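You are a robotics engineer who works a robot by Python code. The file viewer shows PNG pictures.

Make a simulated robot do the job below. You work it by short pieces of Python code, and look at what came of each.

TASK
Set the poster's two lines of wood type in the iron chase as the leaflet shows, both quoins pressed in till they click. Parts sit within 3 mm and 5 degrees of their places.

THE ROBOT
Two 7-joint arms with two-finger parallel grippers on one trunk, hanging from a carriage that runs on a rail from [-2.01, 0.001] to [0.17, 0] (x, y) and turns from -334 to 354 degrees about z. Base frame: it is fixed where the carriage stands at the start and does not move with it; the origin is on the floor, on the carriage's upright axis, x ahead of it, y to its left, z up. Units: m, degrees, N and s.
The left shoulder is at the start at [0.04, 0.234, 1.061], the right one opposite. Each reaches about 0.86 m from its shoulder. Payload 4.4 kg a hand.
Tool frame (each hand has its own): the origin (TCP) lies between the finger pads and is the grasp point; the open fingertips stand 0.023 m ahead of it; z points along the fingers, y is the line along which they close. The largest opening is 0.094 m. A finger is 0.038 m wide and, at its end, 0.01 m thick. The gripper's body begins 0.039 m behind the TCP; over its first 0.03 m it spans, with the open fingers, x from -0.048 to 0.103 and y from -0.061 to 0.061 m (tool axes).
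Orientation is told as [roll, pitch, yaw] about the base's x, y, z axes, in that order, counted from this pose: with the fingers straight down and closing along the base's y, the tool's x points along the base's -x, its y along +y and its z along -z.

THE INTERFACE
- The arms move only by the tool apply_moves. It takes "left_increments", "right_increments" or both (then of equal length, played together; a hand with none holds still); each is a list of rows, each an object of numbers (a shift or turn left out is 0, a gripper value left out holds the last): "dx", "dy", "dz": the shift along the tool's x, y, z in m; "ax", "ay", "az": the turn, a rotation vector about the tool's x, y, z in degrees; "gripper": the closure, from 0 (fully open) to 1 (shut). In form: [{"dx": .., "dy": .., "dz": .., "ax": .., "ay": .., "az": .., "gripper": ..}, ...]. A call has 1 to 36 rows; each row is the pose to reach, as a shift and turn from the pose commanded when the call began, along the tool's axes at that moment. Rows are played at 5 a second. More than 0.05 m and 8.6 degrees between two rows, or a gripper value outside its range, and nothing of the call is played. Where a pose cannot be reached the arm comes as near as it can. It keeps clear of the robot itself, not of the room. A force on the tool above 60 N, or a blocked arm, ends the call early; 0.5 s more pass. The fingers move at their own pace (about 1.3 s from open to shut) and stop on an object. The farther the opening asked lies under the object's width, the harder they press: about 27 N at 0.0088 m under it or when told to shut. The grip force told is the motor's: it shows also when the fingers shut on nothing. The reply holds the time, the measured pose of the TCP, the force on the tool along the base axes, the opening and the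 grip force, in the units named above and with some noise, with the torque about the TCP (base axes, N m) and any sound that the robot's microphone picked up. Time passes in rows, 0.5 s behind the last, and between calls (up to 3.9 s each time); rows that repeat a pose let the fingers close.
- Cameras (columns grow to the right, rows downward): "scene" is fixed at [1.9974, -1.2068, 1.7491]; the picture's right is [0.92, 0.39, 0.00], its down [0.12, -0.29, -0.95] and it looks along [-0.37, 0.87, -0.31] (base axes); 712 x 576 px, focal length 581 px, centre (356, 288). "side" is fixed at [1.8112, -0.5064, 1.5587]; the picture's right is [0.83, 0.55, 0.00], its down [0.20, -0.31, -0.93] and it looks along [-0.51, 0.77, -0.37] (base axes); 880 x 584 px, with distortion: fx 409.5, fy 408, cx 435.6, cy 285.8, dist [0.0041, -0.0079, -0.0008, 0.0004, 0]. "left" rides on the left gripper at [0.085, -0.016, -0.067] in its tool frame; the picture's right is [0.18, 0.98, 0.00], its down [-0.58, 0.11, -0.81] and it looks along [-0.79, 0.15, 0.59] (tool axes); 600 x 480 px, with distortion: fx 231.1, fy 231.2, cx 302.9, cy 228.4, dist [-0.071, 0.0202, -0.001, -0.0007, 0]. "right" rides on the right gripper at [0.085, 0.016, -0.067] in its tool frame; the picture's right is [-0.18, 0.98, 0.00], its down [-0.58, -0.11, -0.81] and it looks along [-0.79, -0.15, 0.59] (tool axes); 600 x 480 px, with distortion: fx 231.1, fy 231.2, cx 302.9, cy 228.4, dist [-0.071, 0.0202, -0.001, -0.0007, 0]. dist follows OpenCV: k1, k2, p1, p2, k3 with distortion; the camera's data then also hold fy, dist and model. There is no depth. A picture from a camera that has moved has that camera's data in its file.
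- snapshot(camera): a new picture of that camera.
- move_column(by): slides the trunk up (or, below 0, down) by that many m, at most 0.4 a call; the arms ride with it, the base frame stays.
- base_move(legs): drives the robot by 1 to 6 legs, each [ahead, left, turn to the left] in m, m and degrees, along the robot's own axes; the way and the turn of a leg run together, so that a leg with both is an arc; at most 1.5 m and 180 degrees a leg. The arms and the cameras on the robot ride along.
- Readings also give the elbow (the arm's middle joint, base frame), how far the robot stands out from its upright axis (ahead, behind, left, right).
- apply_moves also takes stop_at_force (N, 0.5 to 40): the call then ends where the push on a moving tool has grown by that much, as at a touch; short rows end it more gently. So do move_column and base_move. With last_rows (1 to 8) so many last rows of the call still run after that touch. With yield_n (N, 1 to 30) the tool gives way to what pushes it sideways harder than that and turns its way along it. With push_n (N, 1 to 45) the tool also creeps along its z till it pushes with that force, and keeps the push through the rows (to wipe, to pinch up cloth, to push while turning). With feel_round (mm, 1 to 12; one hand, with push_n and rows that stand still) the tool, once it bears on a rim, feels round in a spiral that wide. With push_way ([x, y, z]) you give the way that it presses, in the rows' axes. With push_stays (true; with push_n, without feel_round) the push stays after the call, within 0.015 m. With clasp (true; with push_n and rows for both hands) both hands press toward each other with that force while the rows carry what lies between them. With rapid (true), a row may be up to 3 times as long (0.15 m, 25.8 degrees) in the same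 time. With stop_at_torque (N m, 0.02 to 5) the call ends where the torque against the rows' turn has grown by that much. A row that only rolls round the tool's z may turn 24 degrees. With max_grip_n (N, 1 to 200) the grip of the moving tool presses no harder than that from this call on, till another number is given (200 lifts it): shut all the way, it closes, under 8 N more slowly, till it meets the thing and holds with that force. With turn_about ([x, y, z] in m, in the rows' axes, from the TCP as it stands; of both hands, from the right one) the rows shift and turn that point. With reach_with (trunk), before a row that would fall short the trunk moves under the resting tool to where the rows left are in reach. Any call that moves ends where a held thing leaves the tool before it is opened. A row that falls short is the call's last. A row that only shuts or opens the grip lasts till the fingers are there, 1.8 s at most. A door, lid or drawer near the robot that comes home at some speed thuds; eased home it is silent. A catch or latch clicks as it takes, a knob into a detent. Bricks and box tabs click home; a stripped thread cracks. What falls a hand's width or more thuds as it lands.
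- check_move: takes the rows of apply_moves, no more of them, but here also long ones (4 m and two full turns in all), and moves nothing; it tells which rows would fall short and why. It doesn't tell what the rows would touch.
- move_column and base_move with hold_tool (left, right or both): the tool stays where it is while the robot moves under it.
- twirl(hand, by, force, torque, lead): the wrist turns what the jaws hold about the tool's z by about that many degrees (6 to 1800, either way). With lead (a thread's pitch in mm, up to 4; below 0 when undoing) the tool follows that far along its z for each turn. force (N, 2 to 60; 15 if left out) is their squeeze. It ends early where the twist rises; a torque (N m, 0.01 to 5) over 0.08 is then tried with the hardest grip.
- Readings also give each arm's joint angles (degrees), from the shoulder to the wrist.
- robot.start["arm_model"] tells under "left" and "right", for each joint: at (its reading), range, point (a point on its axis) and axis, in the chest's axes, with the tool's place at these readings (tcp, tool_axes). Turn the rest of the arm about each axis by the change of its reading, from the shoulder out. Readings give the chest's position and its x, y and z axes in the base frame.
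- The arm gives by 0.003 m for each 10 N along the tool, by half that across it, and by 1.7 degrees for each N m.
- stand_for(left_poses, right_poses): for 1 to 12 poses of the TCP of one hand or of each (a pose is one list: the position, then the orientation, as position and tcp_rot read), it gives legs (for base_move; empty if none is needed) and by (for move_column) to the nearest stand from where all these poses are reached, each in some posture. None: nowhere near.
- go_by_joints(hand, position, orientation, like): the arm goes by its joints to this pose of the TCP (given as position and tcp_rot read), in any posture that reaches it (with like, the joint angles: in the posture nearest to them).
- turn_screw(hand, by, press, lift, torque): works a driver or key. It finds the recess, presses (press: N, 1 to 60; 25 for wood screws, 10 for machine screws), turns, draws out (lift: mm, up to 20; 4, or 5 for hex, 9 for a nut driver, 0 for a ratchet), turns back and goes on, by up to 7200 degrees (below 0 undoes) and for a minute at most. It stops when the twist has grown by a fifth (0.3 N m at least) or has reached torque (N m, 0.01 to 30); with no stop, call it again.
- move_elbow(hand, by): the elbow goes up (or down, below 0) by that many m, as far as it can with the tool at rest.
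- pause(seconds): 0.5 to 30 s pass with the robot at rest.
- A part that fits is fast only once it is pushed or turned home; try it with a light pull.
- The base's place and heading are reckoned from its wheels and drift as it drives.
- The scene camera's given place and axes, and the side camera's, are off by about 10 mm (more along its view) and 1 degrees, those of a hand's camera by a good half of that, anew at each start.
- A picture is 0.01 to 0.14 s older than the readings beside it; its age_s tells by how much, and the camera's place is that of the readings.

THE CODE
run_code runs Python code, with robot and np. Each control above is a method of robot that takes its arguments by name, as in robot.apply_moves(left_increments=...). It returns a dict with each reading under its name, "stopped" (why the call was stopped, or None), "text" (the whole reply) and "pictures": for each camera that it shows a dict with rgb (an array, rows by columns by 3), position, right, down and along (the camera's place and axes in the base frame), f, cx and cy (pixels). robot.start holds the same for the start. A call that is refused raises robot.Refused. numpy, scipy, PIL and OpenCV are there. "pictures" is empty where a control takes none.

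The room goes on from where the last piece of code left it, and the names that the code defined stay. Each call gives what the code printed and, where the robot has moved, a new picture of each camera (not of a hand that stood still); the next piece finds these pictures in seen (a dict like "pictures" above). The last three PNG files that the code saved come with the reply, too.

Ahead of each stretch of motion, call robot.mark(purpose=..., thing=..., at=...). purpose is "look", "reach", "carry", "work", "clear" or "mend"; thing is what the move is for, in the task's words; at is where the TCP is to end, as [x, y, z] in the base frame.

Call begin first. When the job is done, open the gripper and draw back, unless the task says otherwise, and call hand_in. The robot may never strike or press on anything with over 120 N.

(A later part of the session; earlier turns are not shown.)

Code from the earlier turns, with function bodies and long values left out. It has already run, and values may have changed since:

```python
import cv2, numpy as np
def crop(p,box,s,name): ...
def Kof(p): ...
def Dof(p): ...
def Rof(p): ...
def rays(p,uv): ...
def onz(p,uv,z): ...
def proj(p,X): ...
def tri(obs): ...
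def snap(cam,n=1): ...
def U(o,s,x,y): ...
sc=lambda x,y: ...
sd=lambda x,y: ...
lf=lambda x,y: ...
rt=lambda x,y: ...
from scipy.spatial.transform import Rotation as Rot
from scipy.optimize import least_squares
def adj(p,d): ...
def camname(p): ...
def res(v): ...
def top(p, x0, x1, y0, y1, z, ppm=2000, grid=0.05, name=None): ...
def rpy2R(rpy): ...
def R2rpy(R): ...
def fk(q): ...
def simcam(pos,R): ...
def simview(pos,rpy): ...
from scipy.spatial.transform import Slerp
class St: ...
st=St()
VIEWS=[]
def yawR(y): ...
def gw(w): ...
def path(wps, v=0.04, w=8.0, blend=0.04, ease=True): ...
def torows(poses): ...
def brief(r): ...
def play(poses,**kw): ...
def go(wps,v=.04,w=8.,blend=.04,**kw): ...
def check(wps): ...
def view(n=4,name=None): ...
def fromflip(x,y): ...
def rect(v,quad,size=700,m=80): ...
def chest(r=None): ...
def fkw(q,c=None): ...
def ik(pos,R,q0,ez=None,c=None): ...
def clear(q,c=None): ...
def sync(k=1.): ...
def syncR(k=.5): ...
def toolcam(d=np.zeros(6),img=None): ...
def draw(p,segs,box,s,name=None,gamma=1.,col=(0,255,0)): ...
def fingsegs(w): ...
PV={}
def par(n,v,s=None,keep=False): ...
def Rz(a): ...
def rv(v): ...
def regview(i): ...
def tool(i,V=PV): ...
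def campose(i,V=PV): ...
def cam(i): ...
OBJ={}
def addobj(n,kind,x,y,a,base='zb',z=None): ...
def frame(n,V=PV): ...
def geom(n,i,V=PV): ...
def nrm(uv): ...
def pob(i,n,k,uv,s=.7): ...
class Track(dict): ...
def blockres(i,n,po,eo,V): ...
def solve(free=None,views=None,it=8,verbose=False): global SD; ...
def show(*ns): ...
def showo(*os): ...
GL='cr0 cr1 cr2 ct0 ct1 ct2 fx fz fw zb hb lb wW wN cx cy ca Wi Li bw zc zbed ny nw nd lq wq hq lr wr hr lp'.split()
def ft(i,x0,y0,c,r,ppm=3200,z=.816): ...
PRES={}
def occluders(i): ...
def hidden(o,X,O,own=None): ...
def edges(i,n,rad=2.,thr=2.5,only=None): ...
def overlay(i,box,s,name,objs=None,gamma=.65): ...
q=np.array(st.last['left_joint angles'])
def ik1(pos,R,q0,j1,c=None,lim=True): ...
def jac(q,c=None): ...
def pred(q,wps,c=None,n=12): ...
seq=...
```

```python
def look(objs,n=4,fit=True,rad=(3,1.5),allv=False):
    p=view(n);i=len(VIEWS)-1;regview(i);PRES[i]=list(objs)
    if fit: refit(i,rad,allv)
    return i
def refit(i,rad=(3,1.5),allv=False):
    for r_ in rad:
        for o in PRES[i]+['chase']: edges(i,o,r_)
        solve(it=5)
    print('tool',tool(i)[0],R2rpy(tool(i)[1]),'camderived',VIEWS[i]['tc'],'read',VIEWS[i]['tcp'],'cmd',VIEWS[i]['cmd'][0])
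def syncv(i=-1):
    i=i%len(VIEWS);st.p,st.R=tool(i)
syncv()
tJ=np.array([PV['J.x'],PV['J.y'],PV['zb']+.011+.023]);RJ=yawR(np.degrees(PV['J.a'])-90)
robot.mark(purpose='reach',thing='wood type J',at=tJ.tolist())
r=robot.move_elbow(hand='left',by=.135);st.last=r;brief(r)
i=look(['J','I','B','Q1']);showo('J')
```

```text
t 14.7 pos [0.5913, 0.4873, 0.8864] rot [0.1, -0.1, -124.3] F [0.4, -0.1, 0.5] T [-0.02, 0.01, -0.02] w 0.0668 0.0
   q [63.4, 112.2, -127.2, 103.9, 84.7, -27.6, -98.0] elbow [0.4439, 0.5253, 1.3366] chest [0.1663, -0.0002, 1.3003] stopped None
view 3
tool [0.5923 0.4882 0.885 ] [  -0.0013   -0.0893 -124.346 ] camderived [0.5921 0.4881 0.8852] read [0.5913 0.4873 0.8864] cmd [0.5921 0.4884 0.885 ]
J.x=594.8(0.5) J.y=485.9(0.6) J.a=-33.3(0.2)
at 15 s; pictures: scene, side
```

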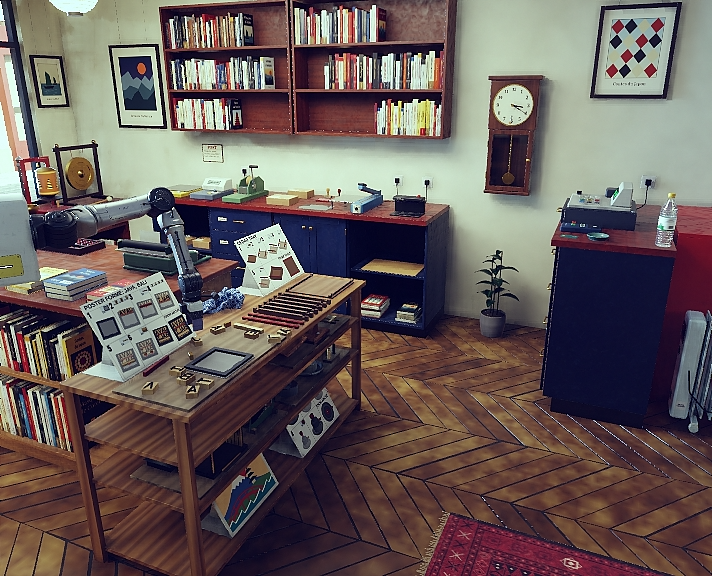

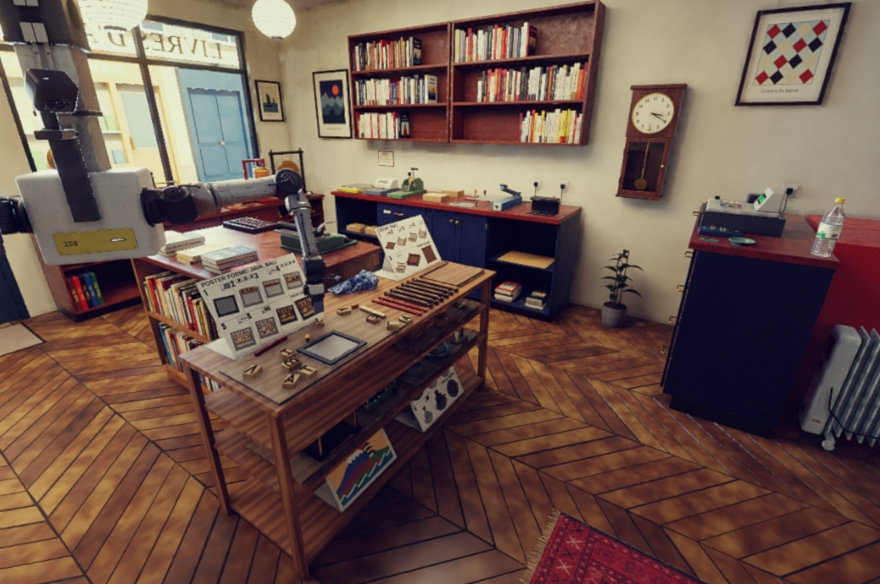

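```python
syncv()
def grasp(t,R,w,**kw):
    ps=path([(t+np.array([0,0,.025]) if st.p[2]-t[2]>.04 else (t+st.p)/2,R,None),(t,R,None)],v=.02,blend=.015)
    ps.append((t,R,gw(max(0,w-.012))))
    return play(ps,**kw)
r=grasp(tJ,RJ,.05)
def clone(n,m,base=None):
    k,b=OBJ[n];addobj(m,k,PV[n+'.x'],PV[n+'.y'],np.degrees(PV[n+'.a']),base or b)
clone('J','Jg')
i=look(['Jg']);showo('J','Jg');show(*GL)
overlay(i,(120,90,600,320),3.7,'a.png');
```

```text
t 16.7 pos [0.5966, 0.487, 0.8264] rot [0.1, -0.1, -122.9] F [0.0, 0.4, 0.5] T [-0.03, 0.0, 0.0] w 0.0489 26.6
   q [52.3, 98.7, -129.8, 95.6, 89.4, -12.7, -92.8] elbow [0.5183, 0.4974, 1.3044] chest [0.1664, -0.0002, 1.3007] stopped None
   >> left joints allow a turn about the tool's z of: [80.0, -260.0]
   cmd [0.5949 0.4861 0.8259] [   0.        0.     -123.3353]
view 4
tool [0.5959 0.4873 0.8256] [   0.0463   -0.06   -122.9678] camderived [0.5963 0.487  0.826 ] read [0.5966 0.487  0.8264] cmd [0.5949 0.4861 0.8259]
J.x=595.2(0.5) J.y=485.9(0.6) J.a=-33.4(0.2)
Jg.x=595.0(25.2) Jg.y=486.2(16.4) Jg.a=-33.0(0.4)
cr0=0.2(0.1) cr1=0.2(0.1) cr2=-0.1(0.2) ct0=1.0(0.7) ct1=6.1(0.4) ct2=5.5(0.9) fx=18.1(0.3) fz=22.9(0.5) fw=0.8(0.4) zb=792.4(0.9) hb=19.2(0.1) lb=50.1(0.1) wW=38.9(0.2) wN=30.1(0.1) cx=780.2(0.5) cy=380.1(0.6) ca=-0.0(0.2) Wi=145.5(0.3) Li=142.1(0.4) bw=17.8(0.1) zc=804.1(0.9) zbed=794.7(0.9) ny=36.0(3.0) nw=32.0(3.0) nd=3.0(0.3) lq=11.9(0.2) wq=29.3(0.3) hq=19.3(0.3) lr=11.8(0.3) wr=142.9(0.8) hr=17.7(0.8) lp=18.0(0.0)
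at 17 s; pictures: scene, left, side, a.png
```

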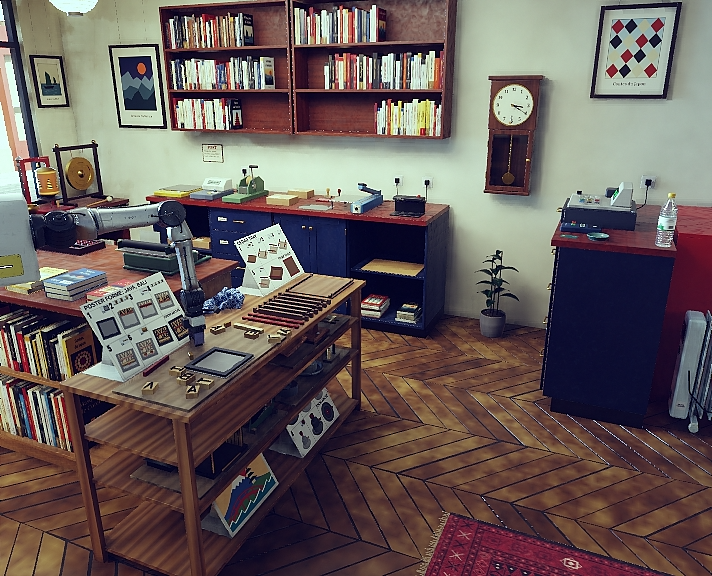

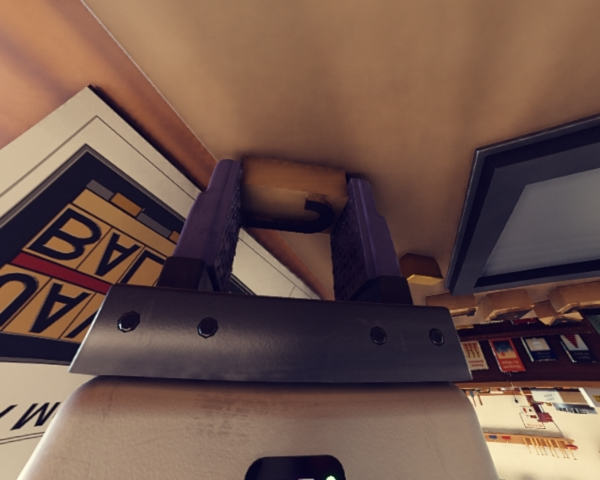

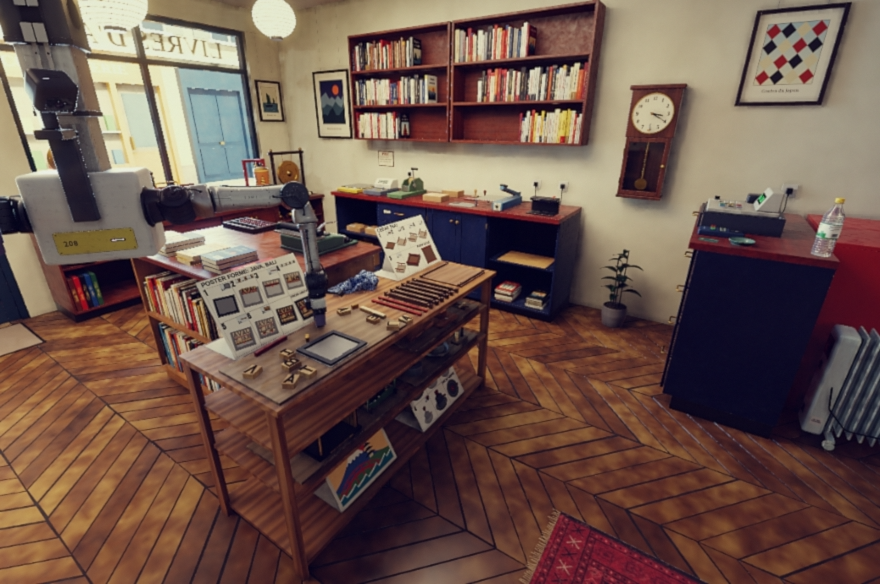

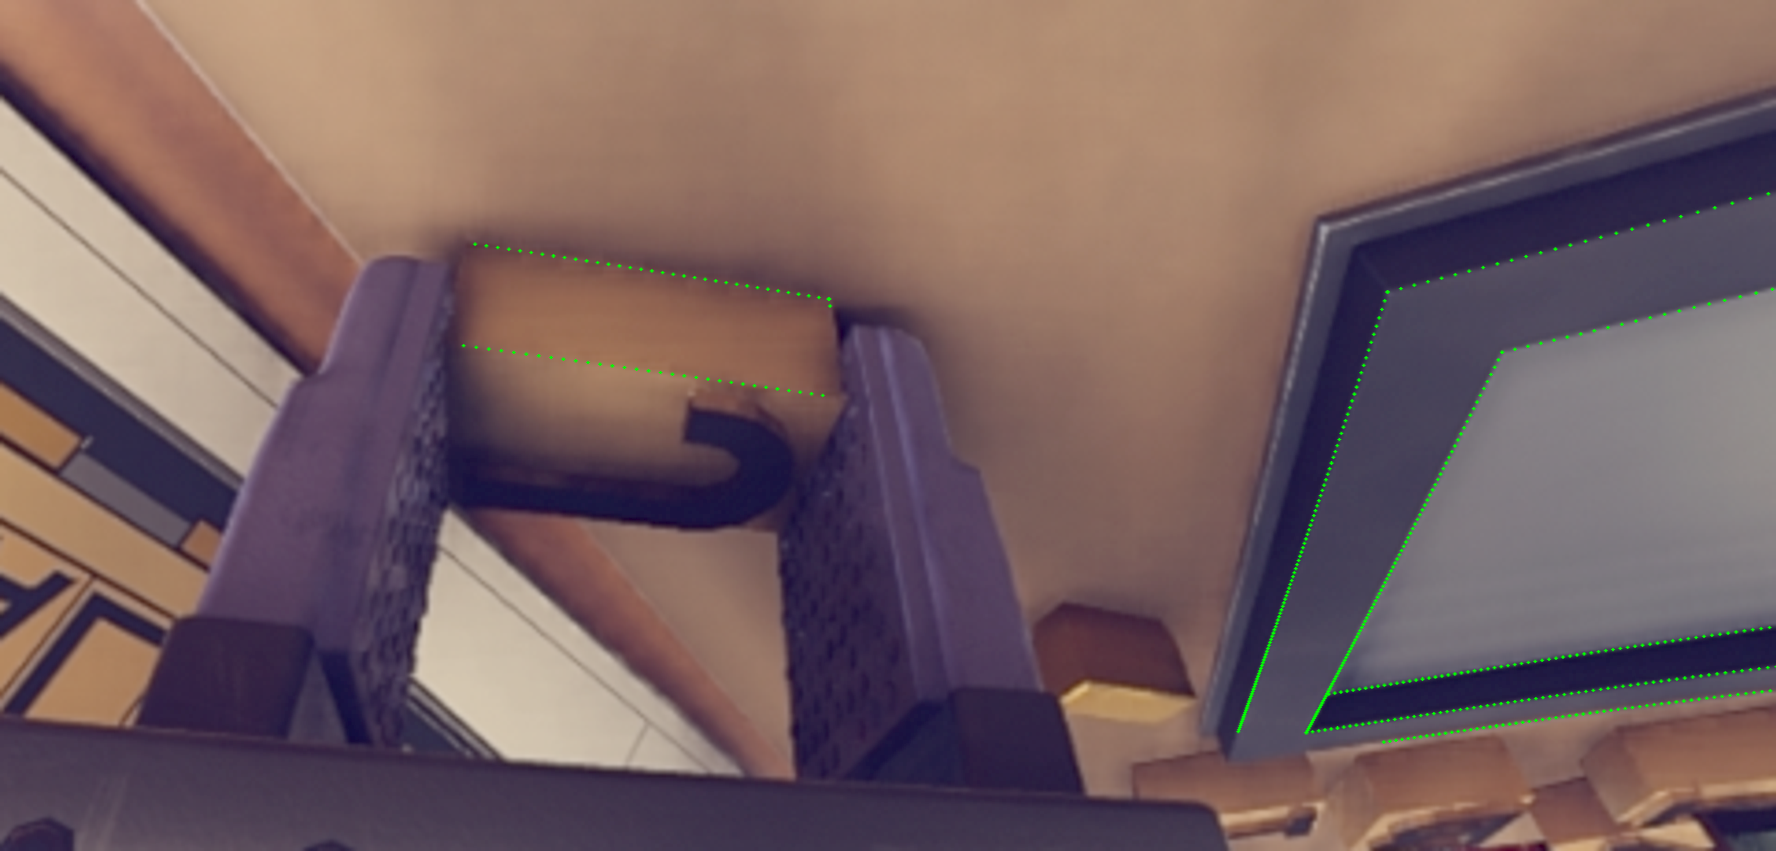

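```python
def inhand(n,i):
    t,R=tool(i);c,Rb,d=frame(n);h=R.T@(c-t);print('in hand',h,np.degrees(PV[n+'.a'])-R2rpy(R)[2]);h[1]=0;return h
held=inhand('Jg',i)
def cpt(u,v,z=0): # u from the head wall, v from the chase's middle, z above the bed
    return np.array([PV['cx'],PV['cy'],PV['zbed']+z])+Rz(PV['ca'])@[u-PV['Li']/2,v,0]
def cuv(X): d=Rz(PV['ca']).T@(np.array(X)-[PV['cx'],PV['cy'],PV['zbed']]);return d+[PV['Li']/2,0,0]
def Rplace(y=-90): return yawR(y+np.degrees(PV['ca']))
syncv()
Rp=Rplace();T=cpt(.027,PV['Wi']/2-.0165,.015)-Rp@held
robot.mark(purpose='carry',thing='wood type J',at=(T-[0,0,.015]).tolist())
r=go([(st.p+[0.005,0,.035],None,None),(T+[0,0,.02],Rp,None),(T,None,None)],v=.03,blend=.025)
i=look(['I','B','V','A1']);show(*GL)
t,R=tool(i);print(cuv(t+R@held))
overlay(i,(60,20,600,320),3.3,'a.png');
```

```text
in hand [-0.0014 -0.0001  0.0332] 89.94806448727115
t 18.7 pos [0.7358, 0.4366, 0.8446] rot [0.5, 0.3, -90.5] F [-0.2, -0.5, -0.6] T [0.0, -0.02, -0.01] w 0.0488 27.1
   q [55.0, 91.2, -113.8, 83.5, 101.0, -31.6, -69.0] elbow [0.5575, 0.4691, 1.2786] chest [0.1663, -0.0003, 1.3007] stopped None
   >> left joints allow a turn about the tool's z of: [100.0, -240.0]
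   cmd [0.7362 0.4378 0.8429] [  0.      0.    -90.025]
view 5
tool [0.736  0.4366 0.8441] [  0.4413   0.2766 -90.4193] camderived [0.7357 0.4364 0.8444] read [0.7358 0.4366 0.8446] cmd [0.7362 0.4378 0.8429]
cr0=0.2(0.0) cr1=0.2(0.1) cr2=-0.1(0.1) ct0=1.1(0.5) ct1=6.2(0.3) ct2=5.5(0.8) fx=18.1(0.3) fz=22.9(0.5) fw=0.8(0.3) zb=792.6(0.8) hb=19.2(0.1) lb=50.1(0.1) wW=38.9(0.2) wN=30.1(0.1) cx=780.2(0.4) cy=380.1(0.5) ca=-0.0(0.1) Wi=145.4(0.2) Li=142.3(0.3) bw=17.8(0.1) zc=804.3(0.8) zbed=794.9(0.8) ny=35.8(0.3) nw=31.0(0.4) nd=3.9(0.1) lq=11.9(0.2) wq=29.3(0.3) hq=19.3(0.3) lr=11.8(0.3) wr=142.8(0.8) hr=17.6(0.8) lp=18.0(0.0)
[0.0271 0.0552 0.016 ]
at 19 s; pictures: scene, left, side, a.png
```

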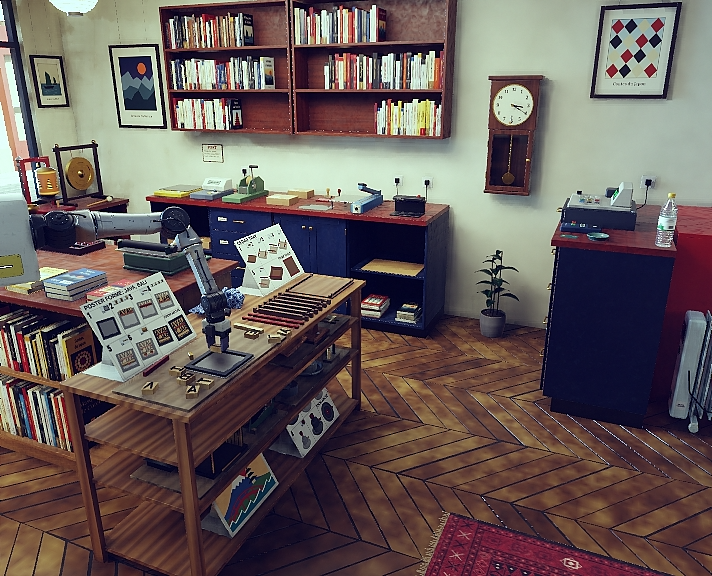

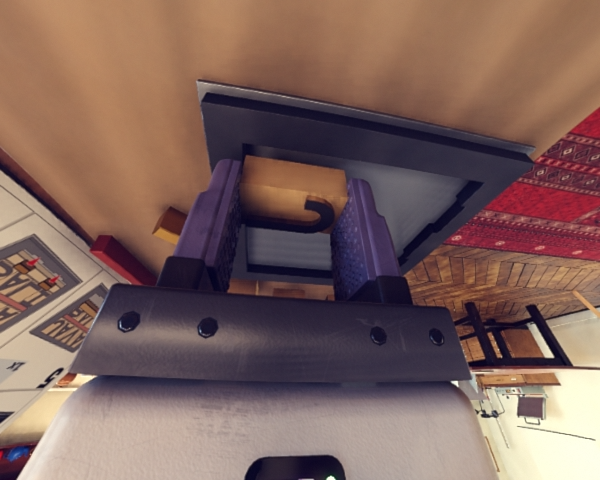

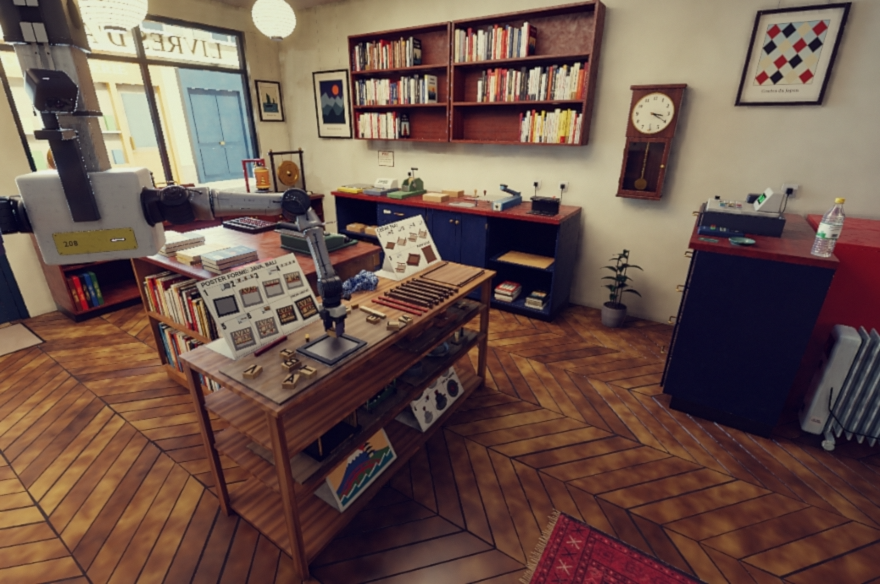

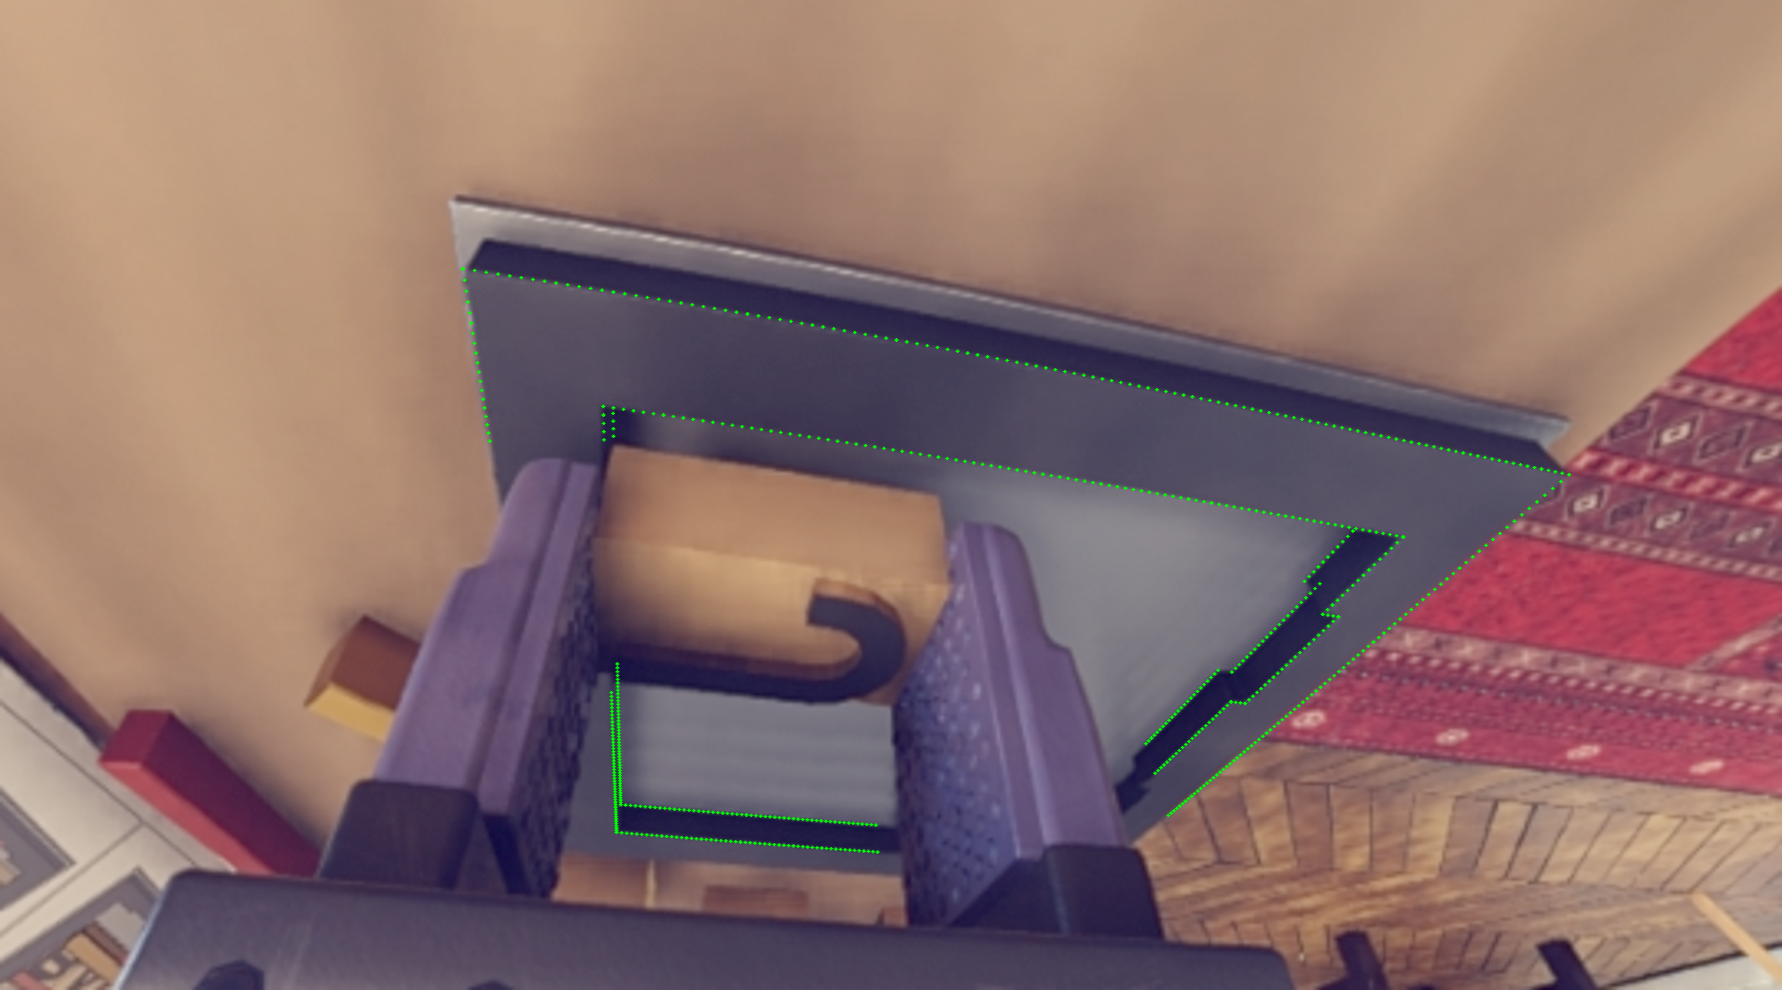

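```python
syncv();Rp=Rplace()
vJ=PV['Wi']/2-.015
r=go([(cpt(.027,vJ-.0018,.006)-Rp@held,Rp,None),(cpt(.026,vJ-.0003,.0005)-Rp@held,None,None)],v=.004,blend=.002,stop_at_force=3)
def addheld(n,kind,i,dy=90):
    t,R=tool(i);c=t+R@held;addobj(n,kind,c[0],c[1],R2rpy(R)[2]+dy,'free',c[2]);par(n+'.z',c[2],.0005)
def lookheld(n,kind,objs,dy=90,rad=(2.5,1.5)):
    i=look(objs+[n],fit=False);addheld(n,kind,i,dy)
    for r_ in rad:
        for o in objs+['chase']: edges(i,o,r_)
        solve(it=4);addheld(n,kind,i,dy)
    t,R=tool(i);print('tool',t,R2rpy(R),'err',(t-VIEWS[i]['cmd'][0])*1000,'held uvz',cuv(t+R@held)*1000);return i
i=lookheld('h','N',[]);print(vJ)
overlay(i,(150,70,450,290),5,'a.png');
```

```text
t 20.6 pos [0.7344, 0.4384, 0.8286] rot [0.0, 0.0, -89.8] F [-0.5, -0.2, 0.4] T [0.02, 0.03, 0.0] w 0.0488 26.8
   q [53.4, 89.0, -114.9, 81.0, 104.9, -29.7, -71.3] elbow [0.5668, 0.4636, 1.2701] chest [0.1664, -0.0002, 1.3007] stopped stopped in row 6 (left hand): the force on the tool changed by as much as was asked; the commanded pose now lies on the row's line, as far along as the tool got
   >> left joints allow a turn about the tool's z of: [100.0, -240.0]
   >> stopped in row 6 (left hand): the force on the tool changed by as much as was asked; the commanded pose now lies on the row's line, as far along as the tool got
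   cmd [0.7344 0.4384 0.8286] [  0.      0.    -90.043]
view 6
tool [0.7347 0.4384 0.8293] [ -0.0715   0.1201 -89.9613] err [0.3488 0.011  0.701 ] held uvz [25.3966 57.0429  0.7144]
0.0576819570223988
at 21 s; pictures: scene, left, side, a.png
```

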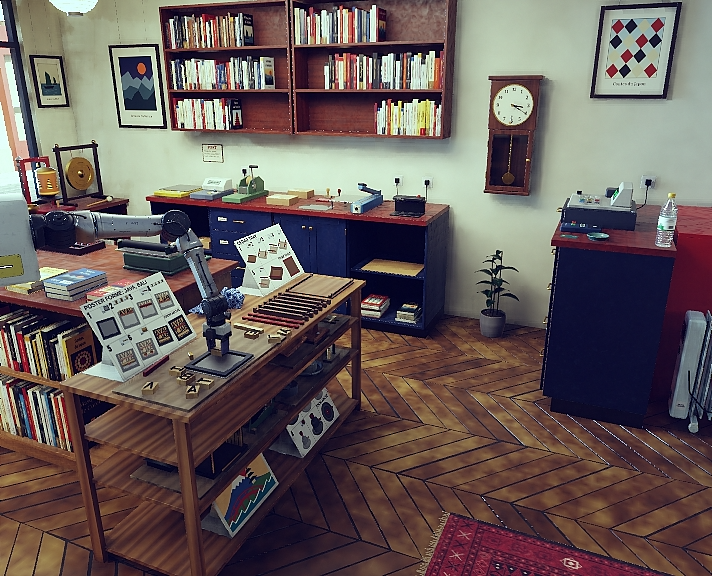

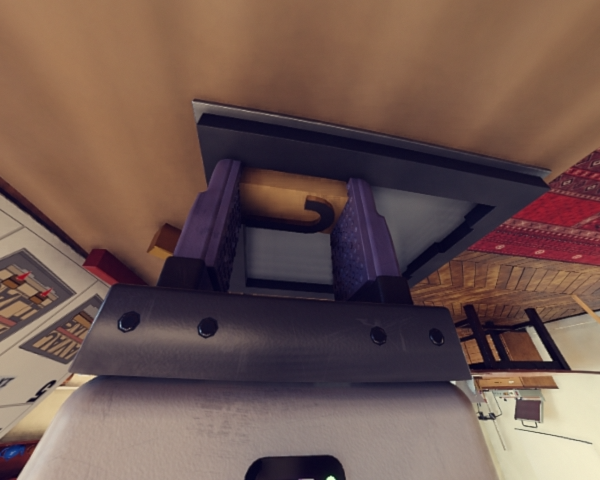

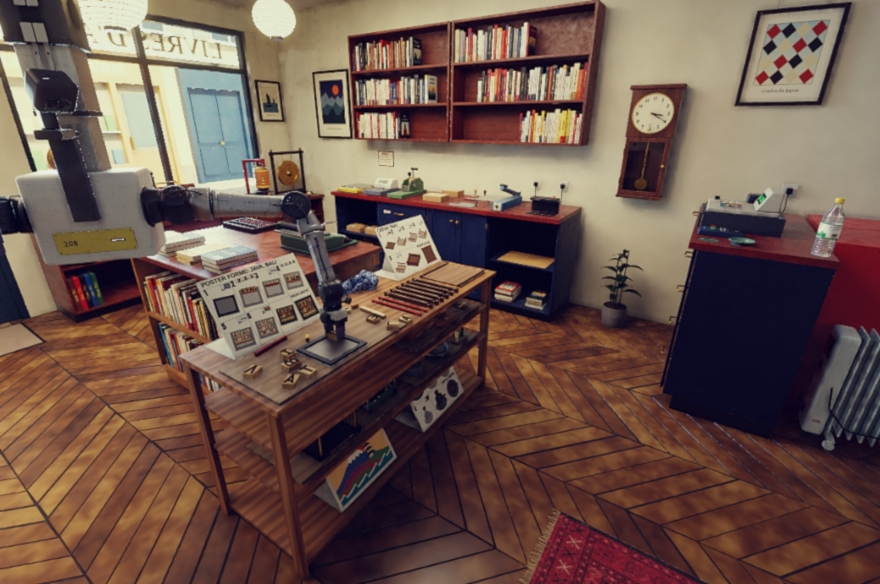

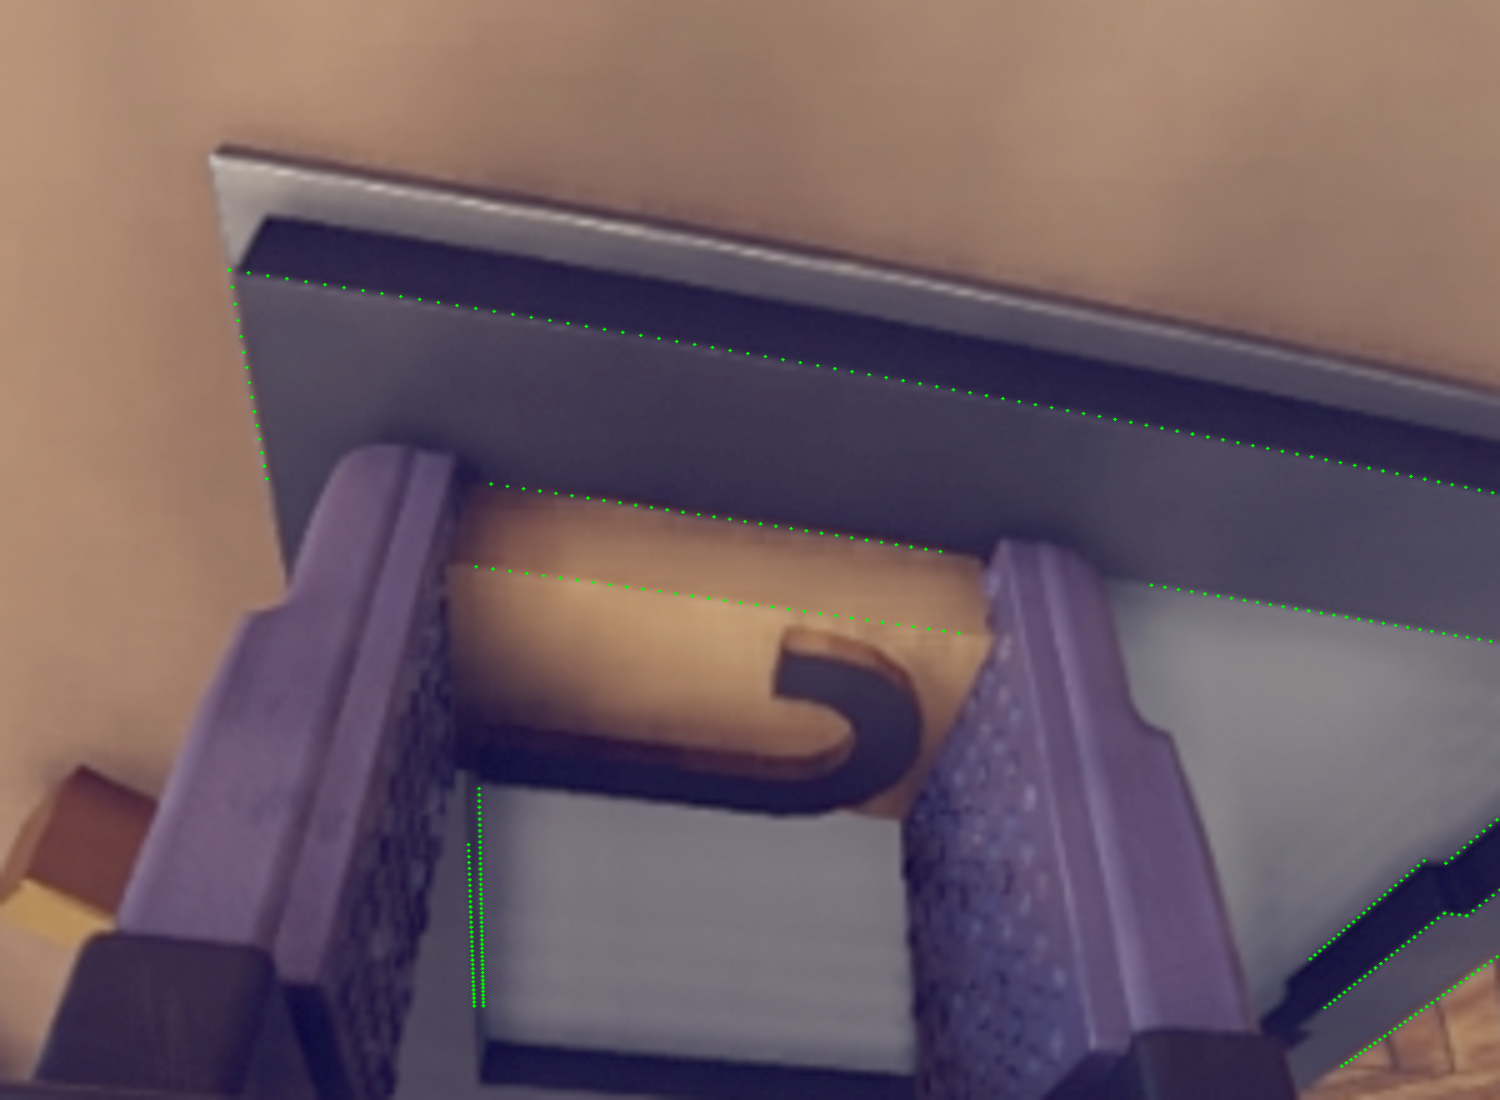

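```python
syncv()
t,R=tool(i);c=t+R@held;addobj('Jp','N',c[0],c[1],0,'zbed')
def release(w=.056):
    robot.mark(purpose='clear',thing=st.thing,at=(st.p+[0,0,.04]).tolist())
    return play([(st.p,st.R,gw(w))])
st.thing='wood type J';release(.057)
T=np.array([.592,.615,.895])
print(pred(st.last['left_joint angles'],[(T,yawR(-20)),([.592,.615,.826],yawR(-20))]))
robot.mark(purpose='reach',thing='wood type A',at=T.tolist())
r=go([(st.p+[0,0,.045],None,gw(.06)),(T,yawR(-20),gw(.068))],v=.03,blend=.022)
i=look(['Jp'],fit=False)
crop(VIEWS[i],(0,0,600,320),2.5,'a.png');top(cam(i),.5,.92,.45,.8,.812,3200,name='b.png');
```

```text
t 21.6 pos [0.7345, 0.4383, 0.8286] rot [-0.3, -0.1, -89.9] F [0.0, 0.8, -0.1] T [-0.02, -0.01, 0.03] w 0.057 0.0
   q [53.4, 88.9, -114.8, 80.7, 105.7, -30.0, -72.0] elbow [0.5671, 0.4641, 1.2687] chest [0.1664, -0.0002, 1.3007] stopped None
   >> left_mean force: [-0.31, 0.22, 0.13]
   >> left joints allow a turn about the tool's z of: [100.0, -240.0]
   cmd [0.7347 0.4384 0.8293] [ -0.0715   0.1201 -89.9613]
(array([  82.2,  101.7, -162.3,   72.2,  152. ,  -21.7,  -59.8]), array([0.2409, 0.1582, 0.0857]))
t 24.4 pos [0.5924, 0.6155, 0.8952] rot [-0.2, -0.2, -20.0] F [0.0, 0.2, -0.2] T [-0.01, 0.02, -0.01] w 0.0662 0.0
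   q [60.5, 110.9, -132.4, 81.8, 133.0, -26.9, -45.8] elbow [0.4516, 0.5244, 1.3391] chest [0.1664, -0.0002, 1.3003] stopped None
   >> left joints allow a turn about the tool's z of: [140.0, -240.0]
   cmd [0.592 0.615 0.895] [  0.   0. -20.]
view 7
at 24 s; pictures: scene, left, side, a.png, b.png
```

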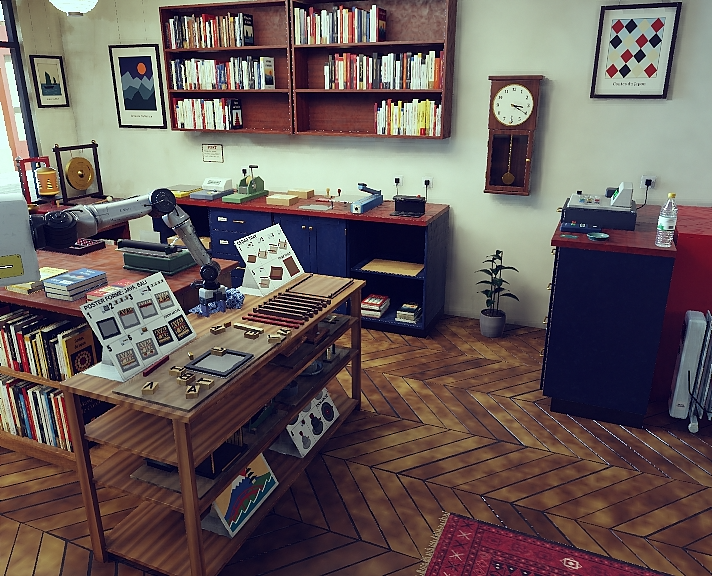

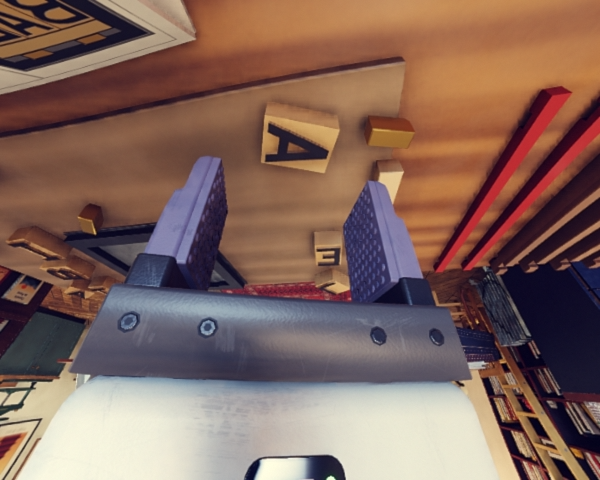

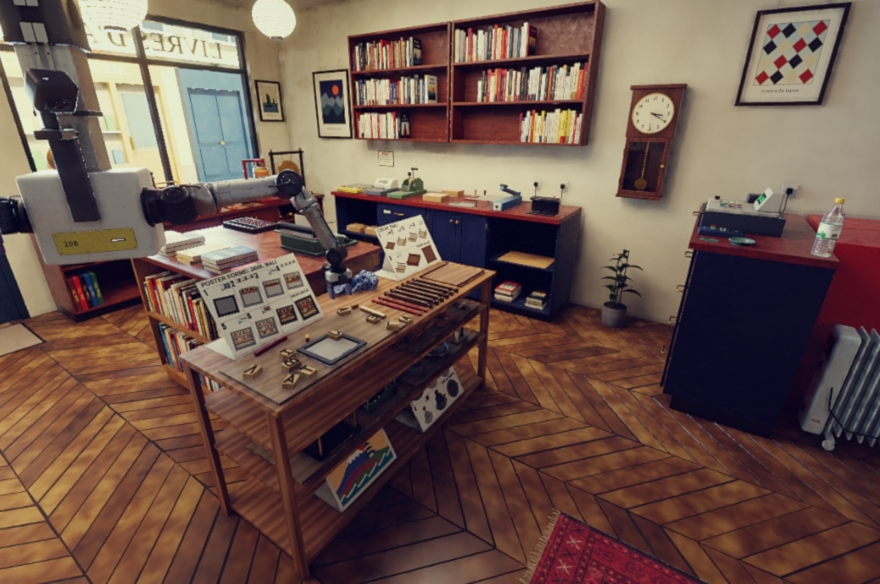

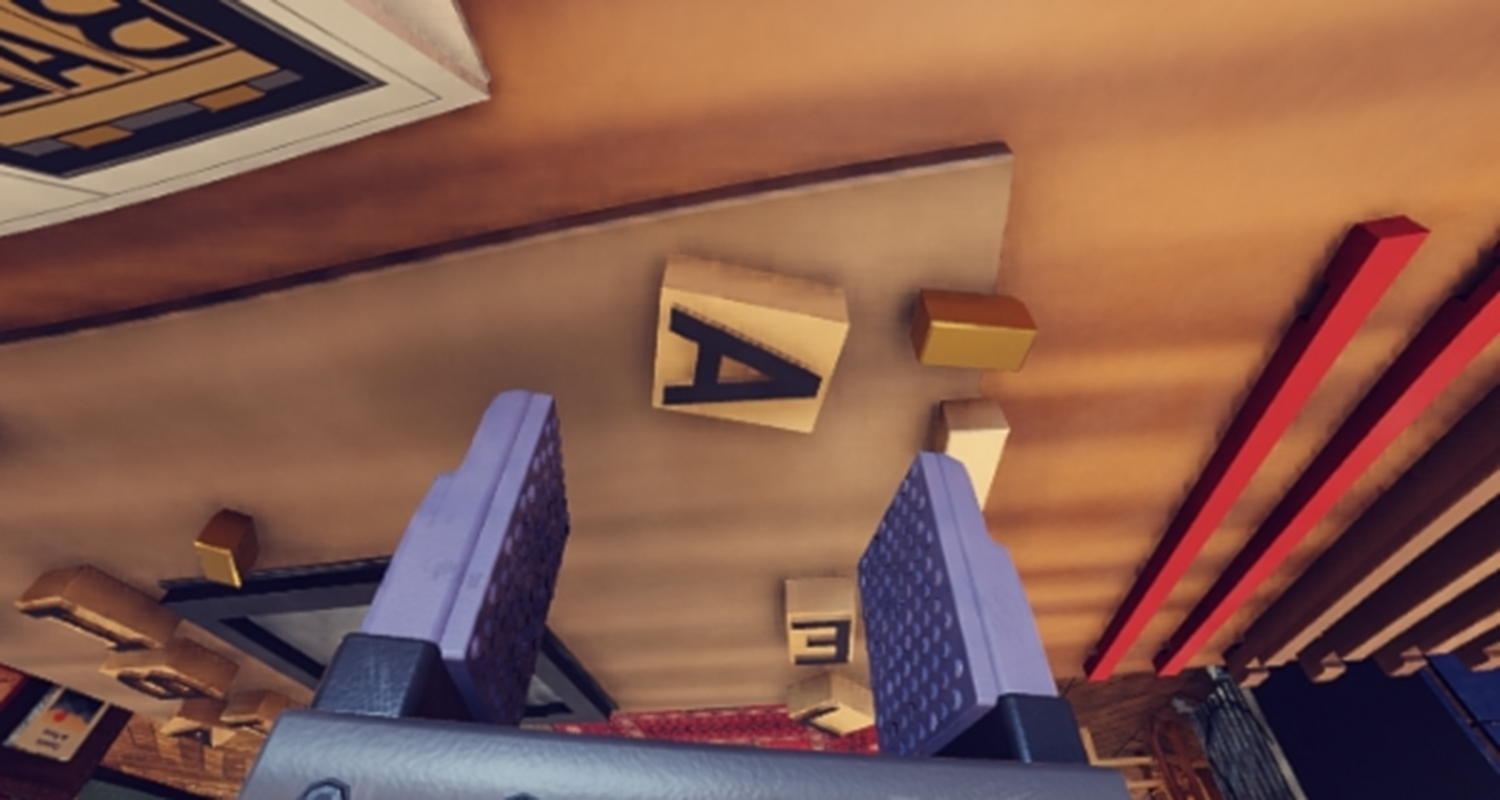

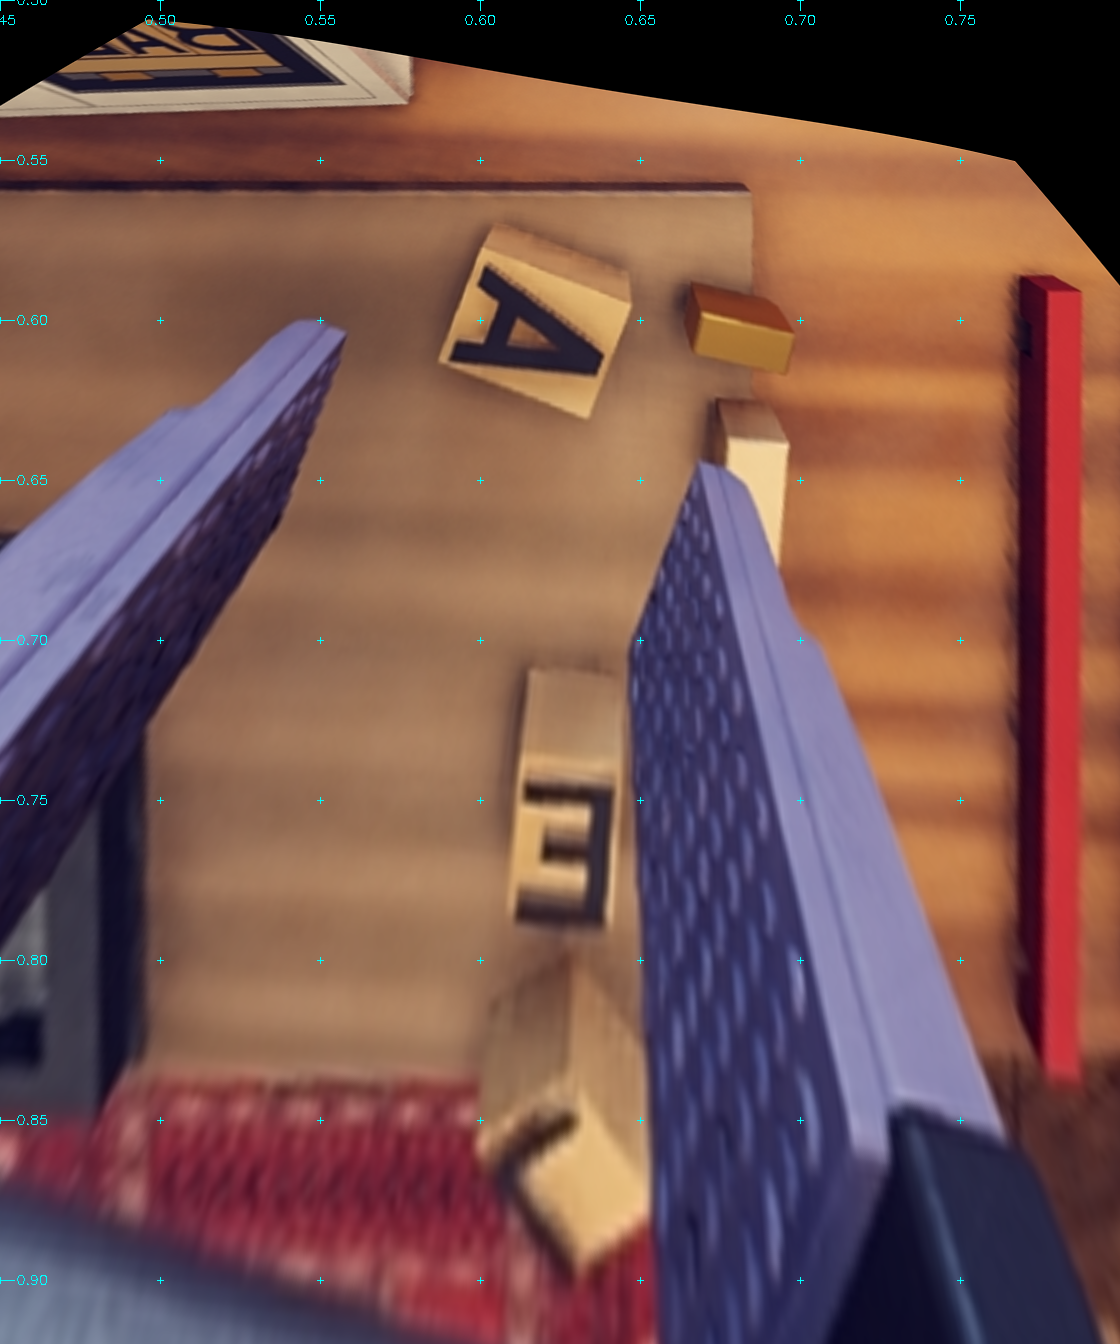

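```python
addobj('A2','W',.604,.617,-110);addobj('Q2','q',.607,.682,-12);addobj('PS','p',.707,.684,88)
for k,xy in {0:(850,322),1:(812,433),2:(652,405),3:(661,286)}.items(): pob(i,'A2',k,U((0,0),2.5,*xy))
for k,xy in {0:(932,321),1:(1037,329),2:(1021,370),3:(921,363)}.items(): pob(i,'Q2',k,U((0,0),2.5,*xy))
for j,xy in {0:(491,98),1:(441,98),2:(388,84)}.items(): pob(i,'pt%d'%j,0,U((0,0),2.5,*xy))
for k,xy in enumerate([(553,397),(569,527),(922,453),(860,564)]): pob(i,'fing',k,U((0,0),2.5,*xy),1.2)
solve();PRES[i]=['A2','Q2','Q1','I','B'];refit(i,(2,1.5));show(*GL);showo('A2','Q2')
overlay(i,(0,70,440,300),4,'a.png');draw(VIEWS[i],[],(350,100,430,190),12,'b.png',.7);
```

```text
tool [0.593  0.6162 0.8949] [ -0.254   -0.0563 -19.9574] camderived [0.5932 0.6169 0.8947] read [0.5924 0.6155 0.8952] cmd [0.592 0.615 0.895]
cr0=0.3(0.0) cr1=0.2(0.0) cr2=0.2(0.1) ct0=2.0(0.3) ct1=6.4(0.2) ct2=4.7(0.6) fx=18.3(0.2) fz=23.0(0.5) fw=1.2(0.3) zb=793.3(0.7) hb=19.2(0.1) lb=50.2(0.1) wW=38.6(0.1) wN=30.1(0.1) cx=780.1(0.3) cy=380.2(0.4) ca=-0.3(0.1) Wi=145.4(0.2) Li=142.3(0.3) bw=17.8(0.0) zc=805.1(0.7) zbed=795.7(0.7) ny=35.9(0.2) nw=31.1(0.3) nd=3.9(0.1) lq=12.5(0.1) wq=29.5(0.2) hq=19.2(0.2) lr=11.8(0.3) wr=142.8(0.8) hr=17.6(0.8) lp=18.0(0.0)
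A2.x=603.1(0.4) A2.y=616.0(0.4) A2.a=-111.1(0.3)
Q2.x=606.4(0.5) Q2.y=681.4(0.5) Q2.a=-12.5(0.5)
at 24 s; pictures: a.png, b.png
```

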